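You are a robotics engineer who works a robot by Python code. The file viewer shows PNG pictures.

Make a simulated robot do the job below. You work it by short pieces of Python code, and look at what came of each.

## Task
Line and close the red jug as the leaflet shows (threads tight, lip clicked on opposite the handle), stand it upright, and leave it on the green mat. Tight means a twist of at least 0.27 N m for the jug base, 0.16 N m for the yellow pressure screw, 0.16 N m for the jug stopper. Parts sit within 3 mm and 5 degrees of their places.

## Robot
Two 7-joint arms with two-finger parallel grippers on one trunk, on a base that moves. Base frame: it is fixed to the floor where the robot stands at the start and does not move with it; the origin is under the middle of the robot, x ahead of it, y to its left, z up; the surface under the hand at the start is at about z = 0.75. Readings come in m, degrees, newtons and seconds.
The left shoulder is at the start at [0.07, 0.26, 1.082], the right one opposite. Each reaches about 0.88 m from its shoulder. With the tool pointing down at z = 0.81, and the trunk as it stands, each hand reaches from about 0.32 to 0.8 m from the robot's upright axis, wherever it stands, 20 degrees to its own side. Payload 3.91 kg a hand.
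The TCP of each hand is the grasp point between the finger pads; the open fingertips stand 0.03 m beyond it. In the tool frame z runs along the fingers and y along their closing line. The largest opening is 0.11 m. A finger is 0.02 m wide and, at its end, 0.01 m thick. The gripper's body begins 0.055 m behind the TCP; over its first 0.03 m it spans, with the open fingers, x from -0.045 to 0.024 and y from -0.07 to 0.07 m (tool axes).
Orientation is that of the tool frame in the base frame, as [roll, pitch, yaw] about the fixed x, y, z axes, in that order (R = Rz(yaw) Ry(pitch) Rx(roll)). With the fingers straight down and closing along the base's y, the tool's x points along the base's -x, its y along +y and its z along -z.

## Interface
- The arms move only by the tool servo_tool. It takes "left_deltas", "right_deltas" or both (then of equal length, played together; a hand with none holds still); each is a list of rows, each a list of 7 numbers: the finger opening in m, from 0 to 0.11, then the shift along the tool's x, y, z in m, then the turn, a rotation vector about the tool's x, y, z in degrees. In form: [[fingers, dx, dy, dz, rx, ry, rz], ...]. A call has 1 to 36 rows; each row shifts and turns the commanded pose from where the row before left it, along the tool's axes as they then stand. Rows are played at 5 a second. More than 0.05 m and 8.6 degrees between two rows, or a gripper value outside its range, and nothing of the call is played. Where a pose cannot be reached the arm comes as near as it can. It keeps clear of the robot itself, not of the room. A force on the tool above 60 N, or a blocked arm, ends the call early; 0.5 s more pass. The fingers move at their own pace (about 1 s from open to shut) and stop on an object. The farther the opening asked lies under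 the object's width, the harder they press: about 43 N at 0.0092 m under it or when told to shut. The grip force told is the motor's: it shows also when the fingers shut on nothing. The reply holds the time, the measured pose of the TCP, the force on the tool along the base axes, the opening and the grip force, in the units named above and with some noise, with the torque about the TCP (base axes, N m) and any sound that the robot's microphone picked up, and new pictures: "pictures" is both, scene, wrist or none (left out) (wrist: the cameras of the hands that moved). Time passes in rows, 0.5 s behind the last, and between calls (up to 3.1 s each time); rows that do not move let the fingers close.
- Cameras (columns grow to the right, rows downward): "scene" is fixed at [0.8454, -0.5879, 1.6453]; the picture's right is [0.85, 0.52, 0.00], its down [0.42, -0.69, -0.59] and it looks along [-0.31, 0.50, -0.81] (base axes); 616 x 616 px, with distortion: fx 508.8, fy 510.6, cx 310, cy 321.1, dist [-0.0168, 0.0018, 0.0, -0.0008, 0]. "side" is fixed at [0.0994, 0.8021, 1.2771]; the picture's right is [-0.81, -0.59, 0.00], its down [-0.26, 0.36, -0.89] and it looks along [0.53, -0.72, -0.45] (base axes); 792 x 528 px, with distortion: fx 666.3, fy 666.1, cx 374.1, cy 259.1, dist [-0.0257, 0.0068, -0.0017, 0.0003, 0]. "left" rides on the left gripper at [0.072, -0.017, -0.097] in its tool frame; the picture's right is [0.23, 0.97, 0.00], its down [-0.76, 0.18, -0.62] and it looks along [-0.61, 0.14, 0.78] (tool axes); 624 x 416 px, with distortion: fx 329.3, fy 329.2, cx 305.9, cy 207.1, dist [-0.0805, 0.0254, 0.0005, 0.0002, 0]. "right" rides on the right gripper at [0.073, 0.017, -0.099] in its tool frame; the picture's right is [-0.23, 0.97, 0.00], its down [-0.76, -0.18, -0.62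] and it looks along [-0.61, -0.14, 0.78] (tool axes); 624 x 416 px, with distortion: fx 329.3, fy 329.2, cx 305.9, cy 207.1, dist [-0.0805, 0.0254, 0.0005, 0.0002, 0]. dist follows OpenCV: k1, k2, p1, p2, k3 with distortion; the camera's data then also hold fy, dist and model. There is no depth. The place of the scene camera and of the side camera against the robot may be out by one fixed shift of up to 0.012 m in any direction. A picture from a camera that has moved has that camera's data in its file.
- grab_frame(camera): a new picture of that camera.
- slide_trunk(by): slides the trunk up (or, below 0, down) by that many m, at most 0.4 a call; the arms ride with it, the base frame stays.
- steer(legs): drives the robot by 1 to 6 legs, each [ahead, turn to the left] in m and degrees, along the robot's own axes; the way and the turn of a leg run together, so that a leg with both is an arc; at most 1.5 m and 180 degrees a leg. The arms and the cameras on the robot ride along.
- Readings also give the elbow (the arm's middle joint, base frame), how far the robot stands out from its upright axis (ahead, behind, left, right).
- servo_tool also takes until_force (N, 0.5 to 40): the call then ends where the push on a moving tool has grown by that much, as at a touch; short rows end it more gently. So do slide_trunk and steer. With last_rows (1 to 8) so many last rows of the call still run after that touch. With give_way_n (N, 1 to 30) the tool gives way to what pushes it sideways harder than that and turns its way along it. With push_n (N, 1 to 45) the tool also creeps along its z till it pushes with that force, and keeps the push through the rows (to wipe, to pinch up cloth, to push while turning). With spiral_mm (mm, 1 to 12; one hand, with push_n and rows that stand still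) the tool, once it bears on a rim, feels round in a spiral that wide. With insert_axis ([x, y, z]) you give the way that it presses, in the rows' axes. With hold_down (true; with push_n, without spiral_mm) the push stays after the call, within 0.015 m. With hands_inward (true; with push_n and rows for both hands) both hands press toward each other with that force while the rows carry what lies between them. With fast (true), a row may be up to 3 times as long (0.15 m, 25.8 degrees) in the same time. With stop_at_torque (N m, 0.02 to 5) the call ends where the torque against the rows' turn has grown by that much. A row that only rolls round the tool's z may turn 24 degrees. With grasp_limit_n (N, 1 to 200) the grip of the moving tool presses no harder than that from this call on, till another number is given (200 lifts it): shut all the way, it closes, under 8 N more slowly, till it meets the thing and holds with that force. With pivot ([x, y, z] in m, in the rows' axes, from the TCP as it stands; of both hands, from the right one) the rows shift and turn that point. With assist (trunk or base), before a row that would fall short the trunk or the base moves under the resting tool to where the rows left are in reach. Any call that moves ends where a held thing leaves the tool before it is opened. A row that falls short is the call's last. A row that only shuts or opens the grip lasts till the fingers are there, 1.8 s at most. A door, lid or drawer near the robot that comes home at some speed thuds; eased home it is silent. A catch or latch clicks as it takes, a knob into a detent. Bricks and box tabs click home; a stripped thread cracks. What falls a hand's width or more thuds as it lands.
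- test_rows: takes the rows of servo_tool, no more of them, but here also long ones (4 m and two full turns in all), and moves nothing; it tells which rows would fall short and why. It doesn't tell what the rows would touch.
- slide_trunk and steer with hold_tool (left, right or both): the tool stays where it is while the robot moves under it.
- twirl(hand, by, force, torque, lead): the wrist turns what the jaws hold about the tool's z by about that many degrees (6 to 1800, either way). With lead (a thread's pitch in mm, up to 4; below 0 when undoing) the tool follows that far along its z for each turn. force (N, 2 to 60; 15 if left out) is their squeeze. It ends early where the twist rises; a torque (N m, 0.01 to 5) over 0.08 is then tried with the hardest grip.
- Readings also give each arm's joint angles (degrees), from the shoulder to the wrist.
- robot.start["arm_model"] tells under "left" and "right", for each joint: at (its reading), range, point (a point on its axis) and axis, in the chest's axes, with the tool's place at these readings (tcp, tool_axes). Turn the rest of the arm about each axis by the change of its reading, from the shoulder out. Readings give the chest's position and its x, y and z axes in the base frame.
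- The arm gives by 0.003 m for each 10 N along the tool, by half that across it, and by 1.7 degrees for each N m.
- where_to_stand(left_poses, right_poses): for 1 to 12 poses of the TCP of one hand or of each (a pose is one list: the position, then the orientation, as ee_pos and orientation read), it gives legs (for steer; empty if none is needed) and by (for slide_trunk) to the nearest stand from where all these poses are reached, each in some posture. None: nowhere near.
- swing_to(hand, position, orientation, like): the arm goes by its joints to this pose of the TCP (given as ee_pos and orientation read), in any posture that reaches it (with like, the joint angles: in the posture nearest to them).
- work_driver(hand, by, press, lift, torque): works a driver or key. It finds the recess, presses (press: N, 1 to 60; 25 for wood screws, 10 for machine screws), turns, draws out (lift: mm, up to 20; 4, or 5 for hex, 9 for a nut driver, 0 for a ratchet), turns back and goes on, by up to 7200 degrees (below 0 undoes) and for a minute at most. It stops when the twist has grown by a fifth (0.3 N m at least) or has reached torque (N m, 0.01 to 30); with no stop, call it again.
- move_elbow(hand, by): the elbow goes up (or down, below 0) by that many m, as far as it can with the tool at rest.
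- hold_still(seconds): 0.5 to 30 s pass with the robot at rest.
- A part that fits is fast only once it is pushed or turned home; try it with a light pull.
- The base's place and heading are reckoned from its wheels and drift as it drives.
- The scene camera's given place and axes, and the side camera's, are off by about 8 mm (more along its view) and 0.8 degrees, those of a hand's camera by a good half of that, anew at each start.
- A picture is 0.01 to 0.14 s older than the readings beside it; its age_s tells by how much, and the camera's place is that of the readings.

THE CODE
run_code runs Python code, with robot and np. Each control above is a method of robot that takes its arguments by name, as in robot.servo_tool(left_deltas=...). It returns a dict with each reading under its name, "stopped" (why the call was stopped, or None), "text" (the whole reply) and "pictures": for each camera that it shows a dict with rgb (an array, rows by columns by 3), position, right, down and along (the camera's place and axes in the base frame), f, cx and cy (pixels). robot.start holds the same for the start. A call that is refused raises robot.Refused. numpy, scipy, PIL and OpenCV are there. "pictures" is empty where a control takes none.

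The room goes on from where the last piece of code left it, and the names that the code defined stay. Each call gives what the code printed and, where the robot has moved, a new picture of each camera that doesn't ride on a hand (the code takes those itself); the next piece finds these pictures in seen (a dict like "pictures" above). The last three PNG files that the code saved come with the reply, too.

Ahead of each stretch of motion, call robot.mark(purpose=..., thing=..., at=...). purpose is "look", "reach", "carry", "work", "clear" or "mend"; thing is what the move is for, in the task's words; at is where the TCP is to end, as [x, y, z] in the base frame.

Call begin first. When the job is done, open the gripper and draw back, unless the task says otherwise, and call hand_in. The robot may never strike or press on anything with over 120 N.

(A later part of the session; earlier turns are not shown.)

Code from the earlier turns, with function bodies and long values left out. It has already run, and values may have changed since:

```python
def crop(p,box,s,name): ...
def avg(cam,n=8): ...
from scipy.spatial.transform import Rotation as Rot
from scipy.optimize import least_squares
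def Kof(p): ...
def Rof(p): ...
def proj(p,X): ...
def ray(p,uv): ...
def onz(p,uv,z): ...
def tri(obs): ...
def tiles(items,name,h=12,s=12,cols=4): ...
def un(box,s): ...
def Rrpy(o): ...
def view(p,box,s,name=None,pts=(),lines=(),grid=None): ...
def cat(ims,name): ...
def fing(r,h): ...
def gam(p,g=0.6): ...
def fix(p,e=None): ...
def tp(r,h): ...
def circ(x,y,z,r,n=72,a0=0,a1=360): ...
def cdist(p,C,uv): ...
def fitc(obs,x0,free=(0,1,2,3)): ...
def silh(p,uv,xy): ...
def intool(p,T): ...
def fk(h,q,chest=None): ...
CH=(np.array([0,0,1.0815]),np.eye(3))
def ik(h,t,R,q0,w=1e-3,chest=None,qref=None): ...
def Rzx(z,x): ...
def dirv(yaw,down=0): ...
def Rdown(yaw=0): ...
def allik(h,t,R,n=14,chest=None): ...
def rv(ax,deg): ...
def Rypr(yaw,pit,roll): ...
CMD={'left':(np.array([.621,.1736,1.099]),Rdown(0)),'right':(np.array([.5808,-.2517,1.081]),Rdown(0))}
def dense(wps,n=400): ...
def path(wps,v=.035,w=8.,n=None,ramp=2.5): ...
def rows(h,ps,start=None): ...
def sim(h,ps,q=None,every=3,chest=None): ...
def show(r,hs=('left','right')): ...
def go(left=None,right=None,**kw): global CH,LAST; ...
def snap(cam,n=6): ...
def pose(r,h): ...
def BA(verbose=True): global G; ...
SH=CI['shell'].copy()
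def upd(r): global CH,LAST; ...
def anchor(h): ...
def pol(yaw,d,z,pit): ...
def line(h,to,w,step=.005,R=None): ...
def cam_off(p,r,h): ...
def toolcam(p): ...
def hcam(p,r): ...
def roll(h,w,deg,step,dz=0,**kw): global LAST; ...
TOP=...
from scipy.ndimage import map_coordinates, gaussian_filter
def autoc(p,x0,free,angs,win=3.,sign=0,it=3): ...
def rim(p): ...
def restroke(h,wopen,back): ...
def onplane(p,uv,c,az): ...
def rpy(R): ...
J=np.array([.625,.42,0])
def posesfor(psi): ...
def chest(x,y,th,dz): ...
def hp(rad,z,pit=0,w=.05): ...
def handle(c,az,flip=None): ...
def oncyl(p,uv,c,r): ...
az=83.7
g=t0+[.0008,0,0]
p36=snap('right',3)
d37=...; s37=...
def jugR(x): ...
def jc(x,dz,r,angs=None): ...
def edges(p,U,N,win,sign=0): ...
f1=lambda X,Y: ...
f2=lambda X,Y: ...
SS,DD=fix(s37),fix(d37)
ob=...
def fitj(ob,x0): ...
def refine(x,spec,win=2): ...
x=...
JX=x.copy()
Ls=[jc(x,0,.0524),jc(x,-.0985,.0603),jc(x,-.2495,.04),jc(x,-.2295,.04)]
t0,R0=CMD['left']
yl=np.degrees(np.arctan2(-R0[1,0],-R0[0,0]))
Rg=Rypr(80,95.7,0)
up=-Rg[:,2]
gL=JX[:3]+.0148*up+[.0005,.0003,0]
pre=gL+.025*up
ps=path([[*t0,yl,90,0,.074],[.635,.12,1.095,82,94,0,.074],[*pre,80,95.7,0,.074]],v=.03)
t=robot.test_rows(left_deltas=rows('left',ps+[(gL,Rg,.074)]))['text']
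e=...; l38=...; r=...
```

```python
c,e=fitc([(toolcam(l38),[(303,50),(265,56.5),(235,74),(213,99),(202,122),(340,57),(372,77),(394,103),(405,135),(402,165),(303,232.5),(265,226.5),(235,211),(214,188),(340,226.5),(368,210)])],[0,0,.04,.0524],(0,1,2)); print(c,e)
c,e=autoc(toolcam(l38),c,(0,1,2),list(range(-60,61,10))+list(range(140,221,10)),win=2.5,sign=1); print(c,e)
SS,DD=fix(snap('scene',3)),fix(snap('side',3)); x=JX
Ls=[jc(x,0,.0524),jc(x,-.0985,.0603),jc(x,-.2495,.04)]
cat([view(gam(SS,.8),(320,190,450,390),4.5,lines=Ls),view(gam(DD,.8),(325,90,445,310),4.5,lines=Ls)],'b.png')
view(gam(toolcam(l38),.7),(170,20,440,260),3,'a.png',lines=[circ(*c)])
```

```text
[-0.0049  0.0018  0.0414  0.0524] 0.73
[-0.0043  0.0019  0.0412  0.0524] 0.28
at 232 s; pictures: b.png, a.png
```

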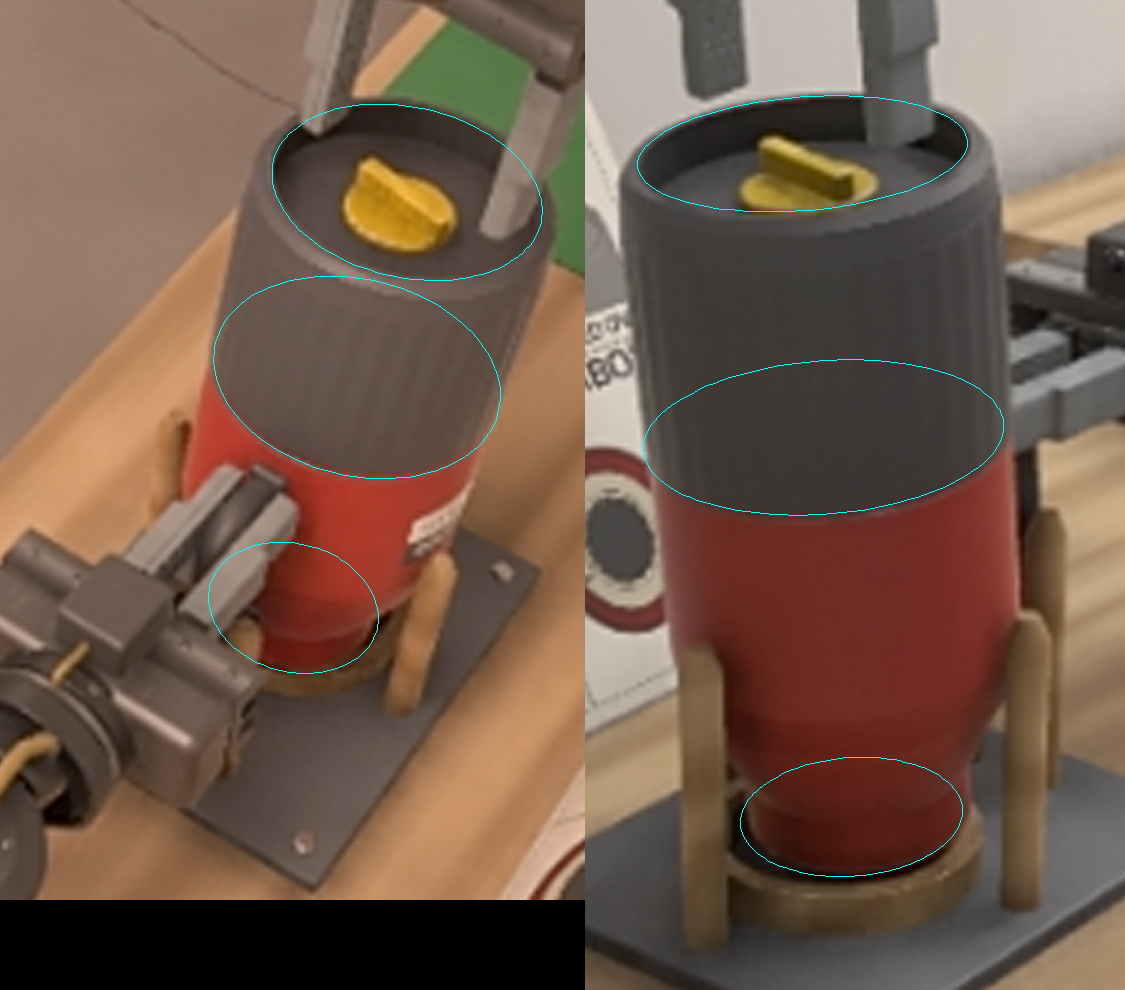

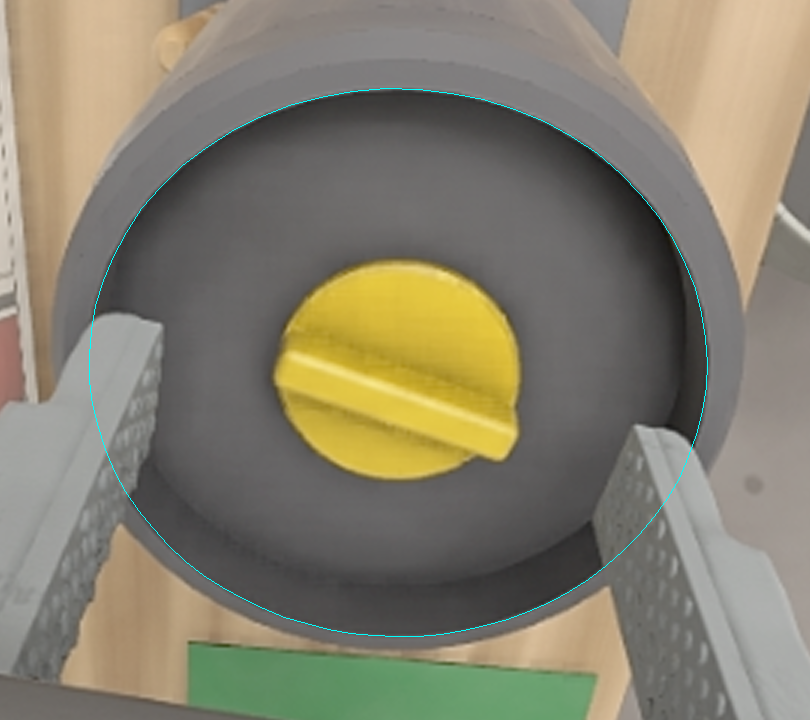

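```python
t0,R0=CMD['left']; m=t0+R0@[-.004,.0019,.008]; g=t0+R0@[-.004,.0019,.0262]
r=go(left=path([[*t0,80,95.7,0,.074],[*m,80,95.7,0,.074],[*g,80,95.7,0,.074]],v=.01))
l39=snap('left',3); c,e=autoc(toolcam(l39),[0,0,.015,.0524],(0,1,2),list(range(-60,61,10))+list(range(140,221,10)),win=4,sign=1); print(c,e)
view(gam(toolcam(l39),.7),(150,20,460,290),3,'a.png',lines=[circ(*c)])
if e<.7 and np.linalg.norm(c[:2])<.002 and np.linalg.norm(r['left_force'])<4:
    r=go(left=[(g,R0,.10)],grasp_limit_n=200); show(r,['right'])
```

```text
t 232.9 stopped: None
left [0.6515 0.0554 1.0381] [-179.8, -5.7, -100.3] err mm [-1.4 -1.3  1.6] deg [-0.  -0.2 -0.3] 
   F [1.3, -0.4, -0.1] M [-0.04, 0.01, 0.02] w 0.0734 grip 0.0 q [132.6, 6.3, -118.3, 89.9, -60.1, 43.8, -104.0]
{"left joints allow a turn about the tool's z of": [80.0, -280.0]}
[0.0001 0.0002 0.0162 0.0524] 0.27
t 238.1 stopped: None
left [0.6514 0.0558 1.038 ] [180.0, -5.5, -100.4] err mm [-1.5 -0.9  1.5] deg [ 0.2 -0.  -0.4] 
   F [1.0, 1.3, 0.0] M [0.05, 0.01, 0.01] w 0.0887 grip 0.0 q [132.6, 6.3, -118.3, 89.9, -60.2, 43.9, -104.0]
{'left_mean force': [0.72, 1.28, -0.82], 'right_mean force': [-1.23, -0.21, -6.09], "left joints allow a turn about the tool's z of": [80.0, -280.0]}
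t 238.1 stopped: None
right [ 0.6399 -0.058   0.9099] [-133.2, 89.8, -49.0] err mm [-0.8  0.5 -1.9] deg [-0.2 -0.1  0.5] 
   F [-1.0, -0.1, -6.7] M [-0.38, -0.04, 0.34] w 0.0153 grip 42.7 q [67.3, 45.4, -90.1, 108.4, 2.3, 21.6, 68.0]
{'left_mean force': [0.72, 1.28, -0.82], 'right_mean force': [-1.23, -0.21, -6.09], "left joints allow a turn about the tool's z of": [80.0, -280.0]}
at 238 s; pictures: scene, side, a.png
```

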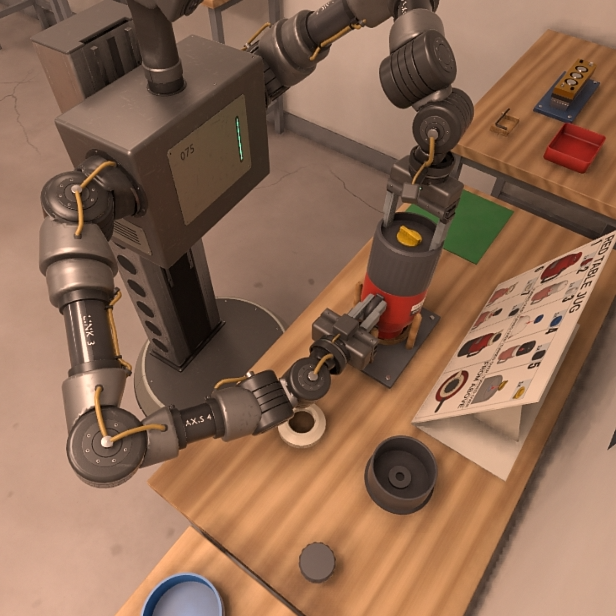

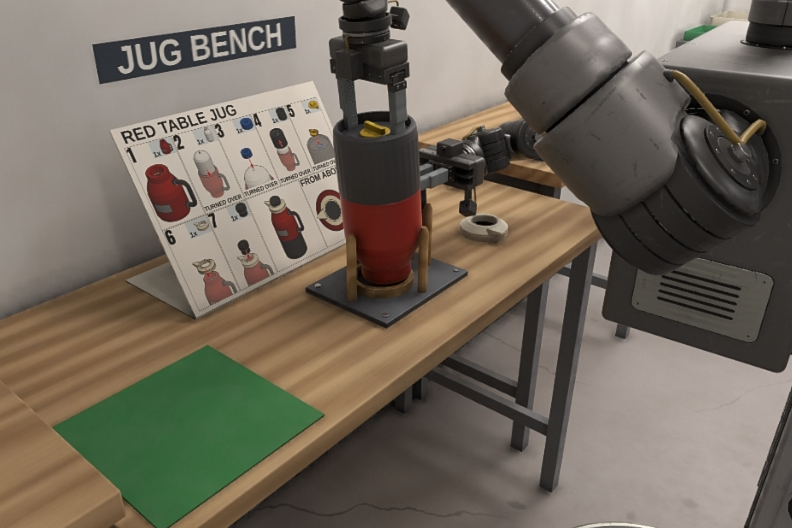

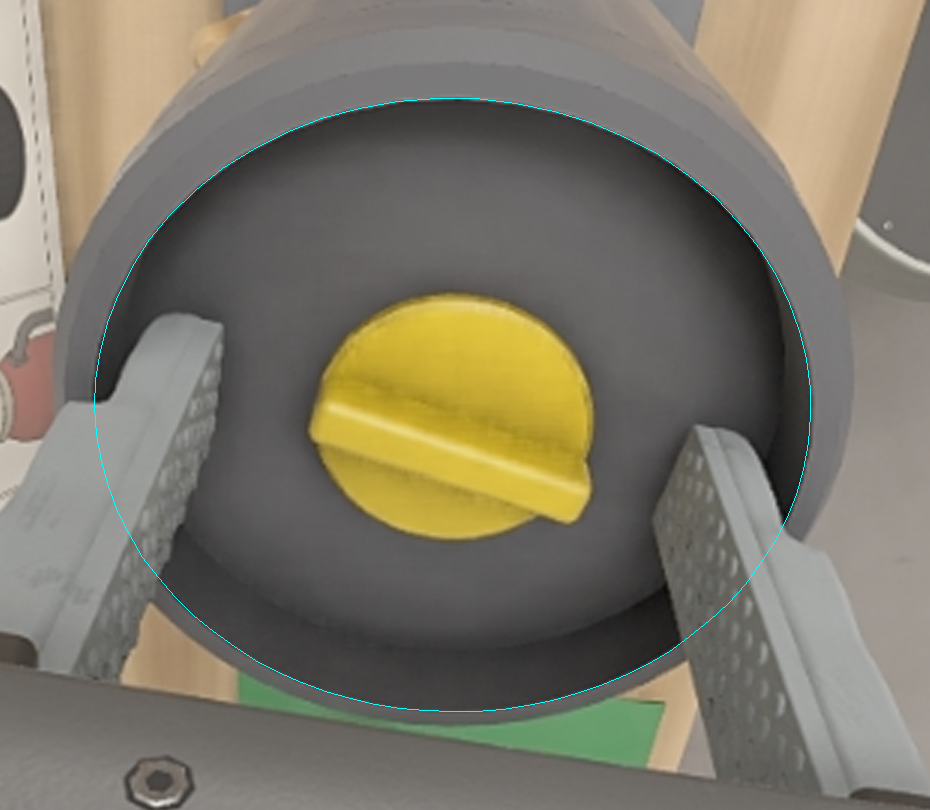

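```python
t0,R0=CMD['right']; b=t0-.05*dirv(az)+[0,0,0]
r=go(right=[(t0,R0,.04)]+path([[*t0,az,0,0,.04],[*b,az,0,0,.11]],v=.02)); show(r,['left']); r40=r
l40=snap('left',2); LA=list(range(-60,61,10))+list(range(140,221,10)); c,e=autoc(toolcam(l40),[0,0,.016,.0524],(0,1,2),LA,win=4,sign=1); print(c,e)
SS,DD=fix(snap('scene',2)),fix(snap('side',2)); x=JX
Ls=[jc(x,0,.0524),jc(x,-.0985,.0603),jc(x,-.2495,.04)]
cat([view(gam(SS,.8),(320,190,450,390),4.5,lines=Ls),view(gam(DD,.8),(325,90,445,310),4.5,lines=Ls)],'b.png')
view(gam(toolcam(l40),.7),(150,20,460,290),2.5,'a.png',lines=[circ(*c)])
```

```text
t 242.5 stopped: None
right [ 0.6352 -0.1087  0.9101] [34.2, 89.8, 117.8] err mm [-0.  -0.5 -1.7] deg [ 0.2  0.1 -0.1] 
   F [0.5, 0.6, 0.0] M [0.0, -0.04, -0.01] w 0.1101 grip 0.2 q [66.1, 52.1, -89.0, 109.3, 2.3, 27.1, 68.1]
{"right joints allow a turn about the tool's z of": [110.0, -250.0]}
t 242.5 stopped: None
left [0.6519 0.0556 1.0374] [-179.9, -5.5, -100.3] err mm [-1.  -1.1  0.9] deg [ 0.2 -0.1 -0.3] 
   F [0.0, 0.8, -4.4] M [0.06, -0.02, 0.04] w 0.0887 grip 0.2 q [132.5, 6.3, -118.3, 90.0, -60.2, 43.6, -103.9]
{"right joints allow a turn about the tool's z of": [110.0, -250.0]}
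[0.0011 0.0001 0.0156 0.0524] 0.27
at 245 s; pictures: scene, side, b.png, a.png
```

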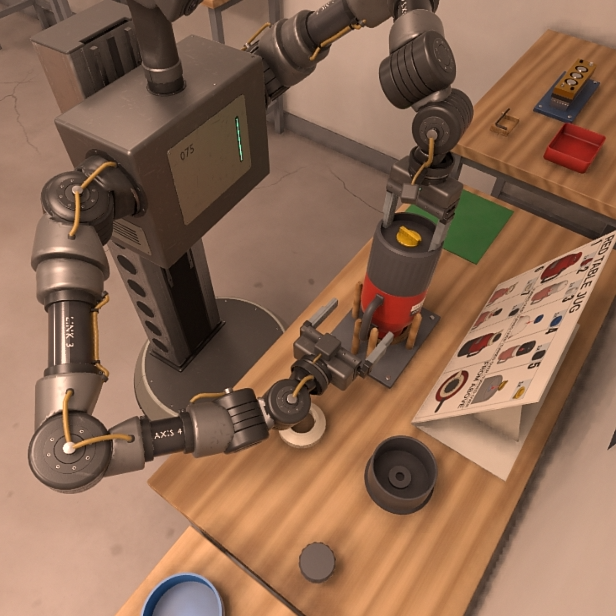

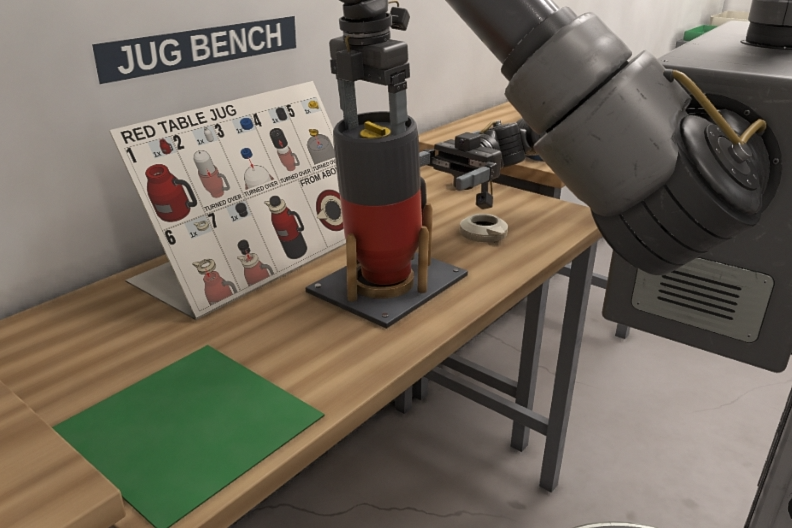

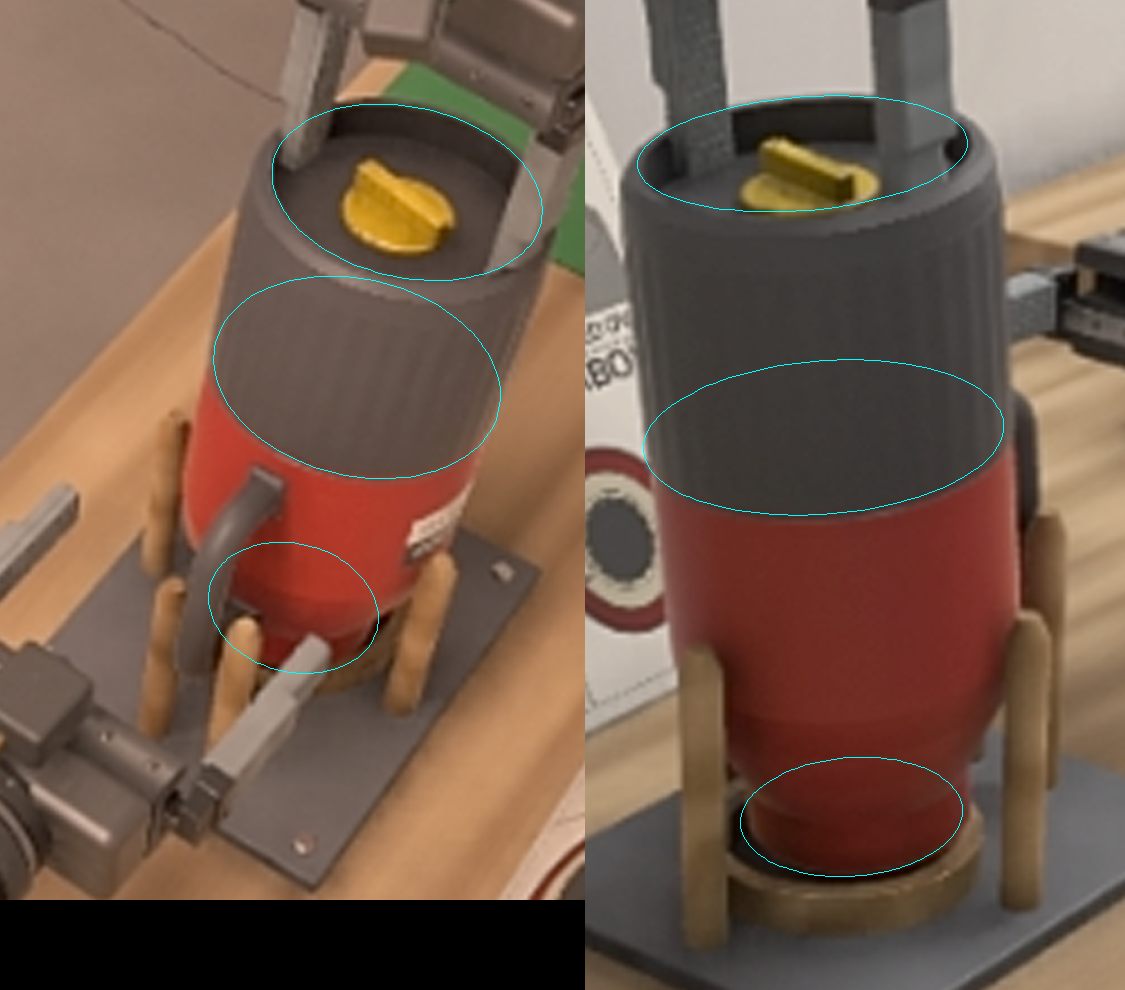

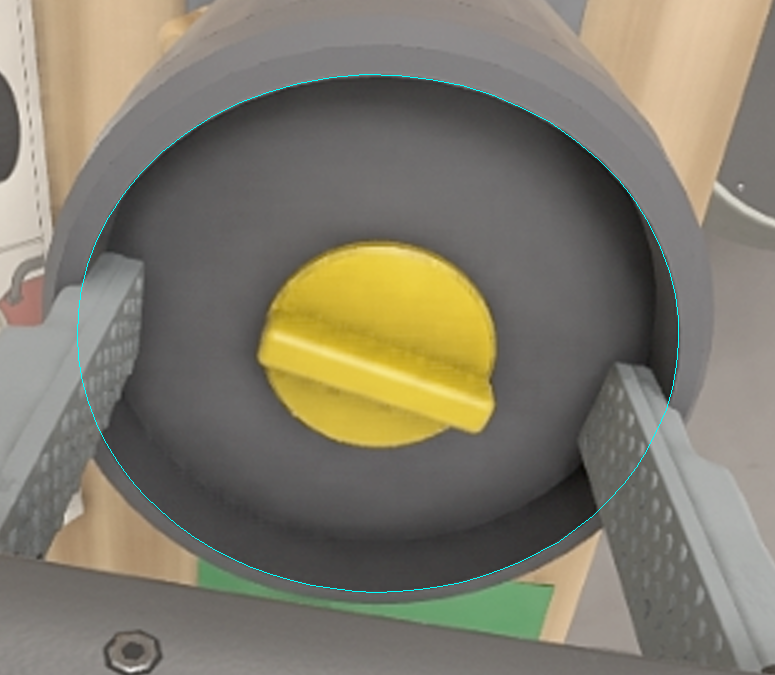

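```python
t0,R0=CMD['left']; a=t0+[-.003,-.0138,.03]; b=t0+[-.003,-.0138,.10]
robot.mark(purpose='carry',thing='red jug',at=list(b+[0,0,.14]))
r=go(left=path([[*t0,80,95.7,0,.1],[*a,80,90,0,.1]],v=.008,w=1.5,ramp=2)); r41=r
l41=snap('left',1); c,e=autoc(toolcam(l41),[0,0,.016,.0524],(0,1,2),LA,win=4,sign=1); print(c,e)
SS,DD=fix(snap('scene',1)),fix(snap('side',1)); x=np.r_[SH[:2],pose(r,'left')[0][2]-.0156,0,0]
Ls=[jc(x,0,.0524),jc(x,-.0985,.0603),jc(x,-.2495,.04)]
cat([view(gam(SS,.8),(320,180,450,390),4.5,lines=Ls),view(gam(DD,.8),(325,80,445,310),4.5,lines=Ls)],'b.png')
```

```text
t 247.1 stopped: None
left [0.6495 0.0409 1.0663] [179.9, 0.1, -100.2] err mm [-0.4 -2.  -0.2] deg [ 0.1  0.1 -0.2] 
   F [0.0, -1.4, -6.2] M [0.04, 0.0, -0.01] w 0.0887 grip 0.0 q [136.9, -0.7, -121.0, 84.0, -64.3, 49.9, -107.2]
{"left joints allow a turn about the tool's z of": [80.0, -280.0]}
[0.0012 0.0001 0.0156 0.0524] 0.26
at 248 s; pictures: scene, side, b.png
```

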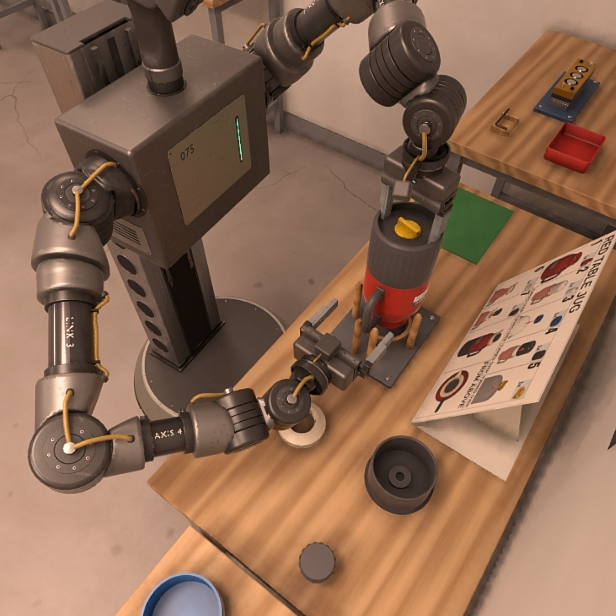

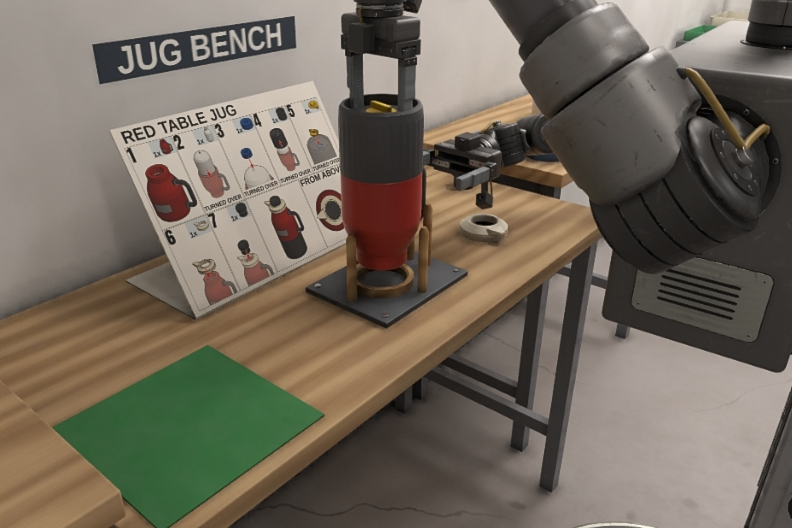

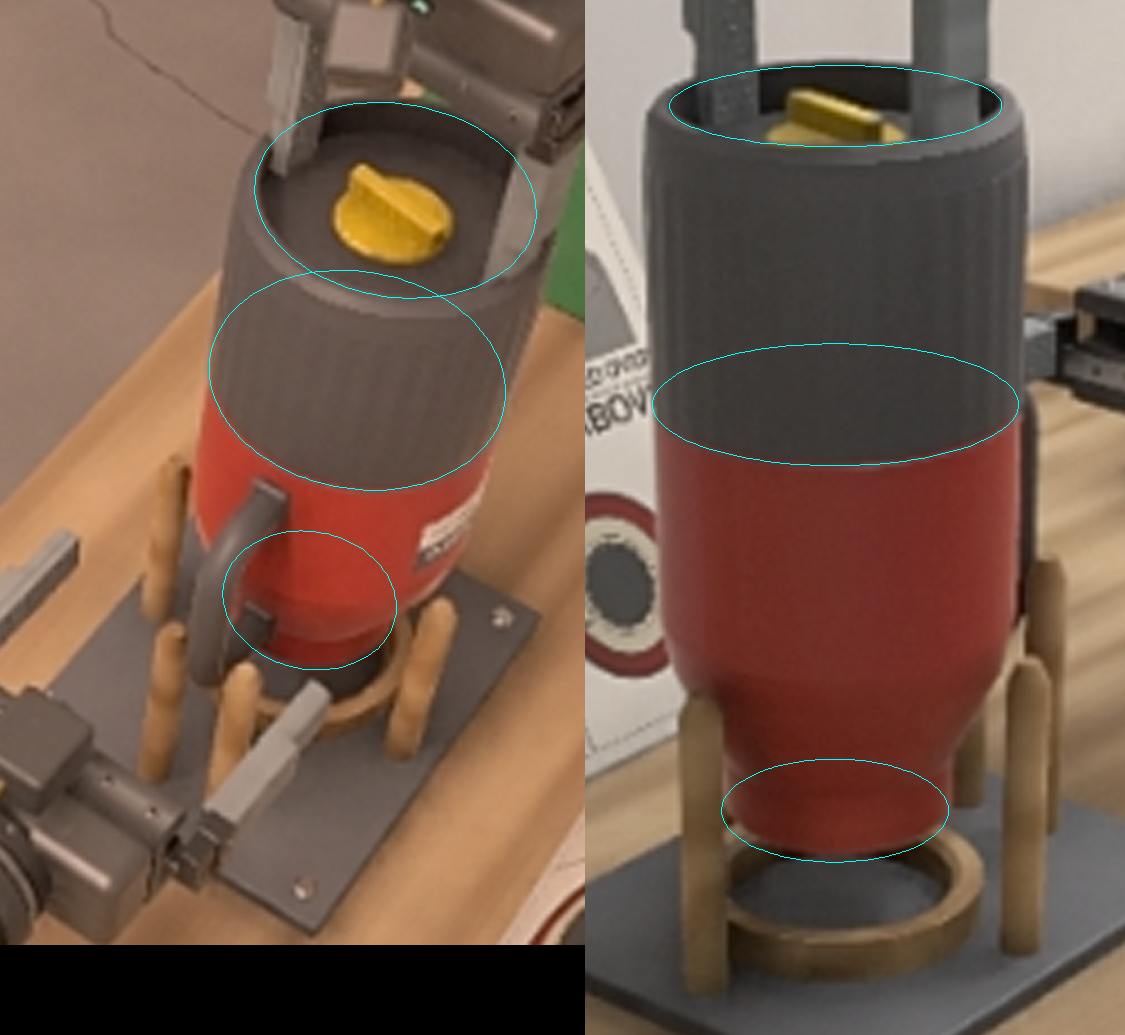

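```python
z0=CH[0][2]
r=robot.slide_trunk(by=.14)
dz=r['chest position'][2]-z0
for h in CMD: CMD[h]=(CMD[h][0]+[0,0,dz],CMD[h][1])
upd(r); print(dz)
tl=CMD['left'][0]; tr=CMD['right'][0]; C=np.array([.6492,.0375,0])
zn=tl[2]+.03-.0156-.247+.008
psL=path([[*tl,80,90,0,.1],[*(tl+[0,0,.03]),131,90,0,.1]],n=12)
psR=path([[*tr,az,0,0,.11],[*(C-.143*dirv(70))[:2],(zn+tr[2])/2,70,0,0,.11],[*(C-.125*dirv(55))[:2],zn,55,0,0,.11]],n=12)
gN=C-.012*dirv(55)+[0,0,zn]
pf=path([[*gN,55,0,0,.11],[.68,0,1.14,42,0,-180,.11]],n=12)
t=robot.test_rows(left_deltas=rows('left',psL),right_deltas=rows('right',psR))['text']; print(t)
print(robot.test_rows(right_deltas=rows('right',psR+[(gN,Rypr(55,0,0),.11)]+pf))['text']); sim('right',psR+[(gN,Rypr(55,0,0),.11)]+pf)
```

```text
t 252.8 stopped: None
left [0.6491 0.042  1.2058] [179.7, 0.0, -100.3] err mm [-0.8 -0.9 -1. ] deg [ 0.1  0.3 -0.3] 
   F [0.6, -0.4, -6.5] M [0.03, 0.0, 0.0] w 0.0887 grip 0.1 q [137.5, -0.8, -122.0, 84.5, -62.7, 50.5, -106.4]
right [ 0.6354 -0.1086  1.0502] [39.7, 89.7, 123.3] err mm [ 0.2 -0.4 -1.9] deg [ 0.3  0.2 -0.1] 
   F [-0.1, 0.7, -0.1] M [-0.01, 0.01, 0.01] w 0.1101 grip 0.0 q [66.8, 52.1, -90.1, 109.3, 3.0, 27.0, 68.3]
0.1403000000000001
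every row is in reach
every row is in reach
0 [ 0.633 -0.108  1.051] [ 67.  52. -90. 110.   3.  26.  68.] 0.0 0.0 [ 0.43 -0.54  1.12  0.57 -0.36  1.06]
3 [ 0.612 -0.103  1.03 ] [ 62.  54. -91. 117.   8.  14.  63.] 0.0 0.0 [ 0.41 -0.55  1.1   0.53 -0.36  1.04]
6 [ 0.594 -0.092  1.008] [ 55.  53. -92. 123.  15.   0.  56.] 0.0 0.0 [ 0.4  -0.54  1.08  0.49 -0.34  1.01]
9 [ 0.58  -0.071  0.988] [ 46.  48. -92. 127.  24. -12.  45.] 0.0 0.0 [ 0.4  -0.52  1.03  0.45 -0.3   0.98]
12 [0.642 0.028 0.982] [ 50.  30. -89. 113.  23. -19.  47.] 0.0 0.0 [ 0.46 -0.42  1.    0.51 -0.2   0.96]
15 [0.649 0.022 1.012] [ 55.  31. -92. 116.  25. -25.  16.] 0.0 0.0 [ 0.47 -0.43  1.02  0.51 -0.2   0.99]
18 [0.661 0.014 1.061] [ 63.  31. -95. 121.  28. -35. -37.] 0.0 0.0 [ 0.5  -0.43  1.07  0.52 -0.2   1.03]
21 [0.673 0.005 1.11 ] [ 72.  31. -97. 124.  28. -44. -88.] 0.0 0.0 [ 0.52 -0.43  1.11  0.53 -0.2   1.08]
24 [0.68 0.   1.14] [  78.   31.  -99.  125.   27.  -49. -116.] 0.0 0.0 [ 0.53 -0.43  1.15  0.54 -0.2   1.11]
at 254 s; pictures: scene, side
```

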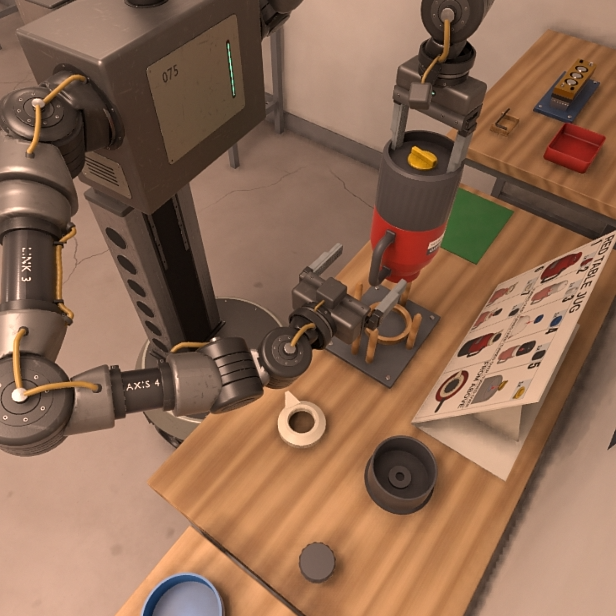

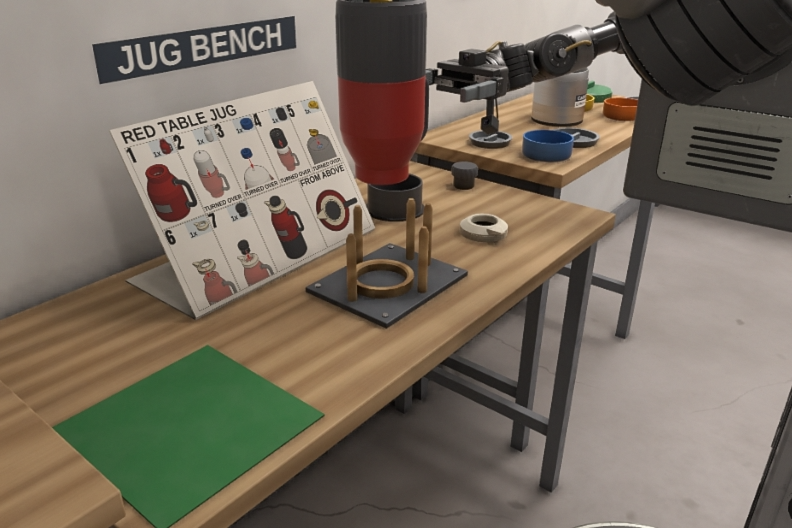

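```python
robot.mark(purpose='reach',thing='red jug (neck)',at=list(gN))
r=go(left=psL,right=psR); r42=r
l42=snap('left',1); c,e=autoc(toolcam(l42),[0,0,.016,.0524],(0,1,2),LA,win=4,sign=1); print(c,e)
p42=snap('right',3); d42=snap('side',3); H=hcam(p42,r42); DD=fix(d42)
Ls=[circ(*C[:2],zn-.008,.04),circ(*C[:2],zn+.012,.04)]
view(gam(H,.7),(190,40,410,200),5,'a.png',grid=10,lines=Ls)
view(gam(DD,.8),(330,100,450,180),9,'b.png',grid=10,lines=Ls)
```

```text
t 257.1 stopped: None
left [0.6496 0.041  1.2352] [-179.8, 0.1, -49.2] err mm [-0.3 -1.9 -1.6] deg [ 0.2 -0.1 -0.2] 
   F [0.7, 0.0, -7.0] M [0.01, 0.04, 0.02] w 0.0887 grip 0.0 q [138.9, -2.0, -120.7, 79.6, -69.0, 53.5, -61.2]
right [ 0.5774 -0.0644  0.9811] [83.7, 89.7, 138.9] err mm [-0.1  0.5 -1.1] deg [0.2 0.2 0.2] 
   F [0.2, -0.3, 0.3] M [0.0, 0.0, 0.0] w 0.1101 grip 0.1 q [43.1, 46.4, -90.8, 127.2, 26.3, -14.6, 41.6]
{"left joints allow a turn about the tool's z of": [130.0, -240.0], "right joints allow a turn about the tool's z of": [130.0, -210.0]}
[0.0012 0.0001 0.0156 0.0524] 0.25
at 260 s; pictures: scene, side, a.png, b.png
```

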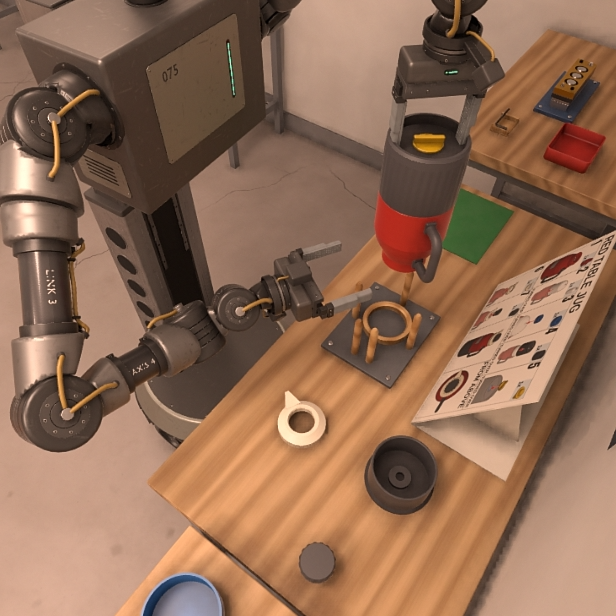

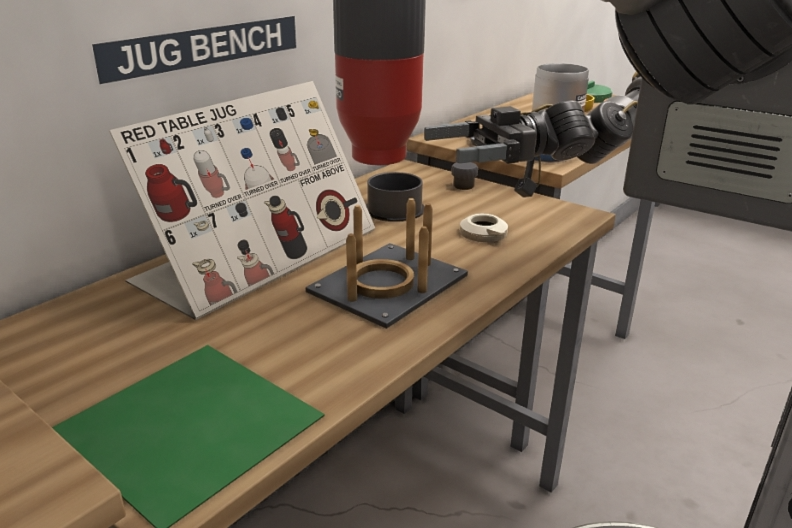

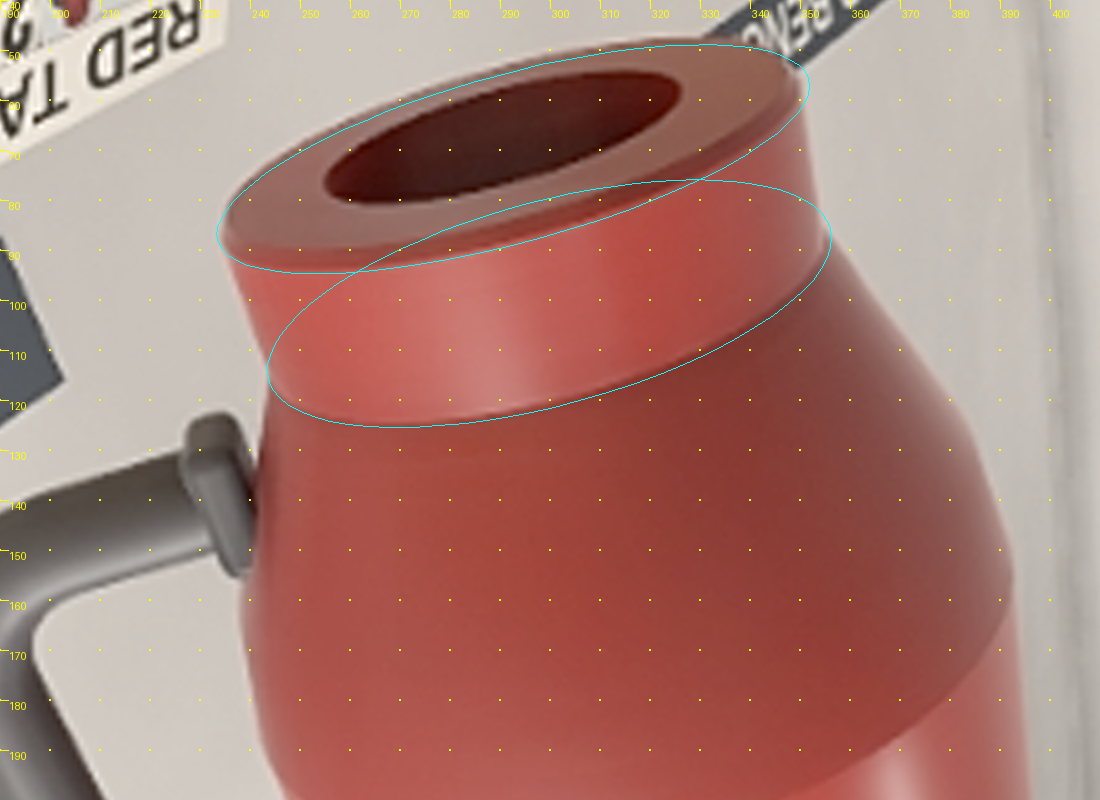

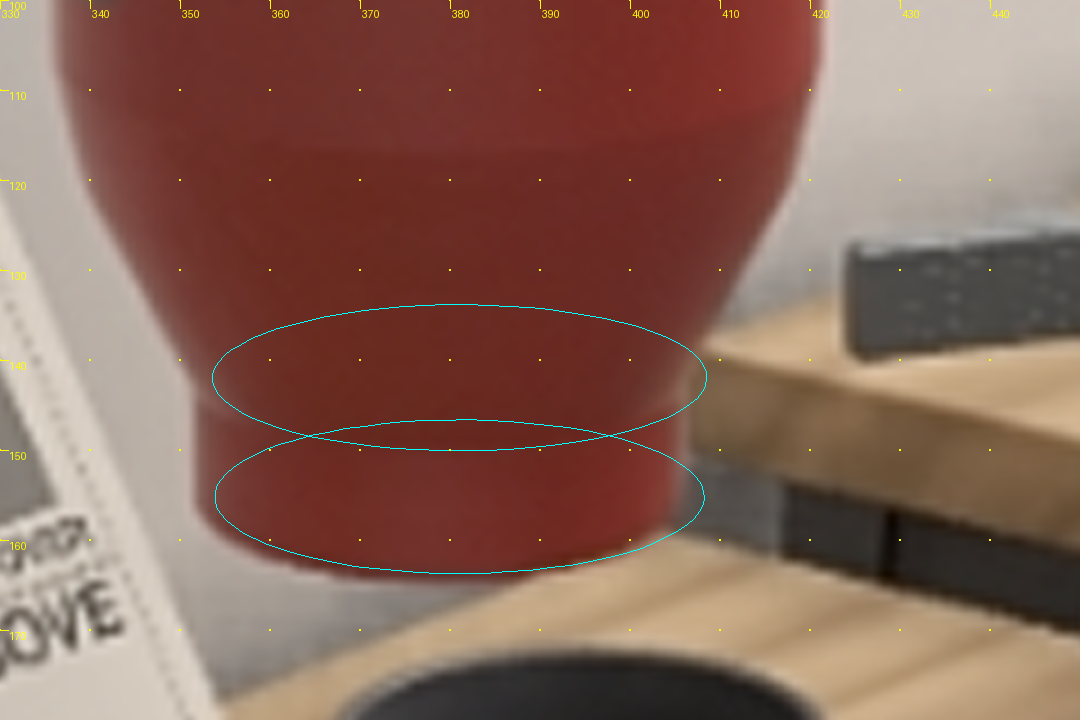

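```python
nk,e=fitc([(H,[(244,117),(255,123.5),(272,124.8),(300,120.8),(330,110),(348,98),(355,88)]),(DD,[(351.7,143),(406,143),(358,147.5),(400,147.5)])],[*C[:2],.993,.04],(0,1,2)); print(nk,e)
tr,R0=CMD['right']; gN=np.r_[nk[:2],.9825]-.012*dirv(55)-[0,.0004,0]
r=go(right=path([[*tr,55,0,0,.11],[*gN,55,0,0,.105]],v=.022))
p43=snap('right',2); view(gam(toolcam(p43),.7),(120,40,470,270),3.2,'a.png',grid=20,lines=[np.array([[x,.04*np.sin(a),.012+.04*np.cos(a)] for a in np.linspace(0,6.283,60)]) for x in(.008,-.0115)])
```

```text
[0.6515 0.0392 0.9947 0.04  ] 0.33
t 264.3 stopped: None
right [0.6438 0.0287 0.9814] [71.0, 89.6, 126.1] err mm [-0.8 -0.3 -1.1] deg [0.3 0.2 0.1] 
   F [0.4, 0.4, -0.1] M [0.03, -0.04, 0.0] w 0.1061 grip 0.1 q [49.3, 30.0, -88.8, 112.4, 22.0, -18.7, 47.7]
{"right joints allow a turn about the tool's z of": [130.0, -230.0]}
at 265 s; pictures: scene, side, a.png
```

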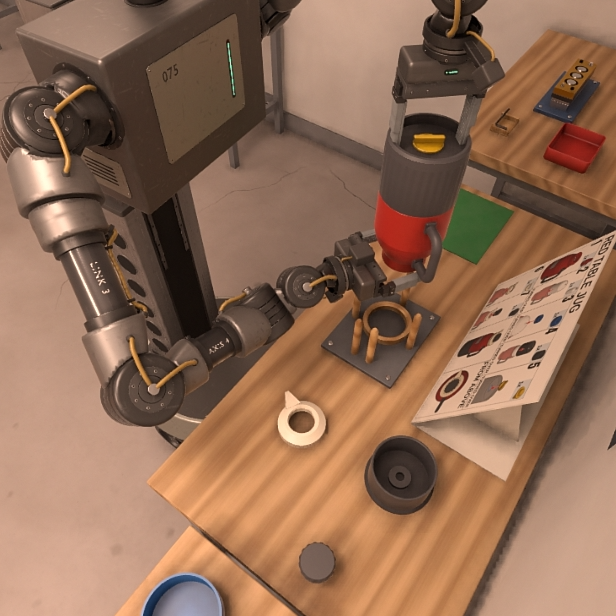

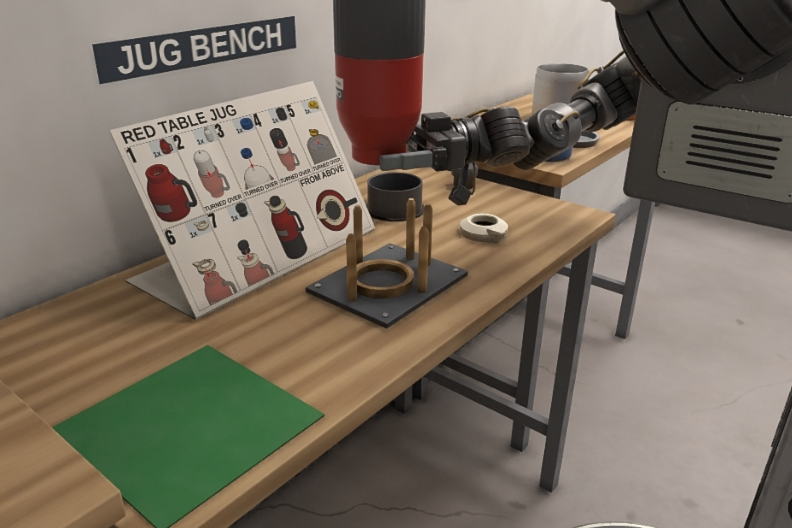

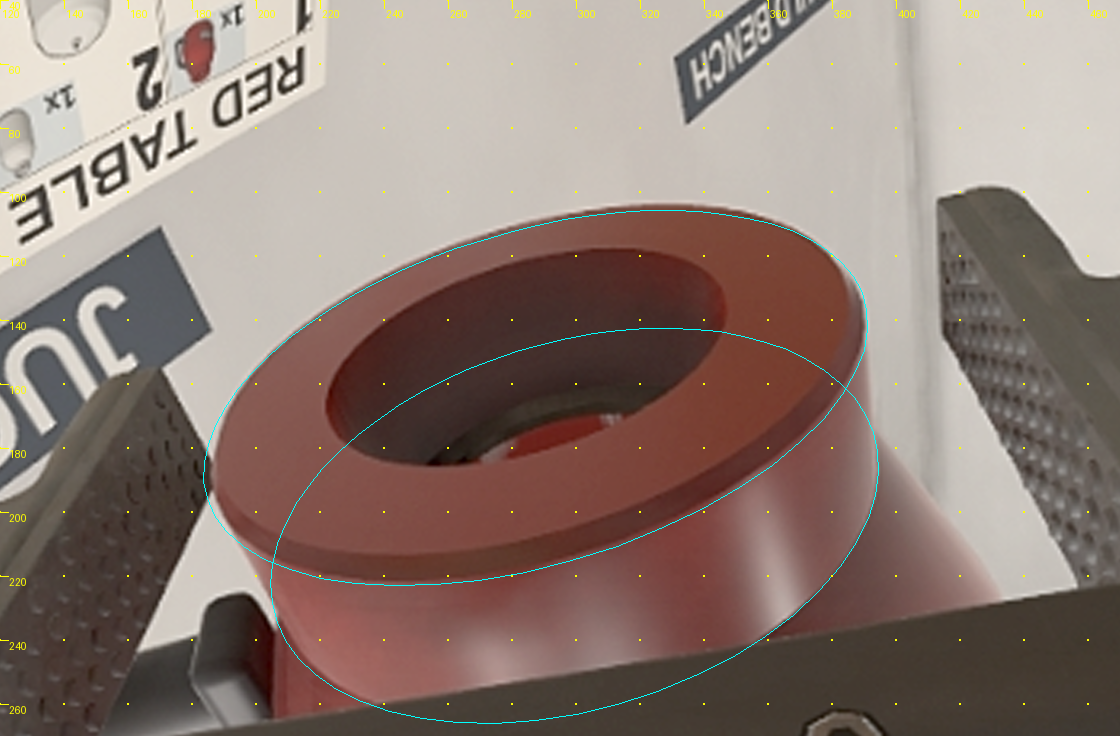

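```python
tr,R0=CMD['right']; g=tr+.002*dirv(55)+[0,0,.0005]
r=go(right=[(g,R0,.105),(g,R0,0.)],grasp_limit_n=200); show(r,['left']); r44=r
p44=snap('right',2); NL=[np.array([[x,.04*np.sin(a),.011+.04*np.cos(a)] for a in np.linspace(0,6.283,60)]) for x in(.0085,)]
view(gam(toolcam(p44),.7),(120,40,470,270),3.2,'a.png',grid=20,lines=NL)
```

```text
t 268.7 stopped: None
right [0.6442 0.0313 0.9828] [151.7, 90.0, -152.9] err mm [-1.5  0.7 -0.2] deg [ 0.  -0.   0.4] 
   F [0.2, -0.3, 0.1] M [0.01, -0.05, -0.03] w 0.0792 grip 42.7 q [49.4, 29.8, -88.7, 112.3, 21.7, -19.0, 47.5]
{"right joints allow a turn about the tool's z of": [130.0, -230.0]}
t 268.7 stopped: None
left [0.6498 0.0411 1.235 ] [-179.9, 0.1, -49.2] err mm [-0.1 -1.8 -1.8] deg [ 0.1 -0.  -0.2] 
   F [0.4, 0.8, -7.0] M [0.01, 0.04, -0.01] w 0.0887 grip 0.1 q [138.8, -2.0, -120.7, 79.6, -69.0, 53.6, -61.3]
{"right joints allow a turn about the tool's z of": [130.0, -230.0]}
at 270 s; pictures: scene, side, a.png
```

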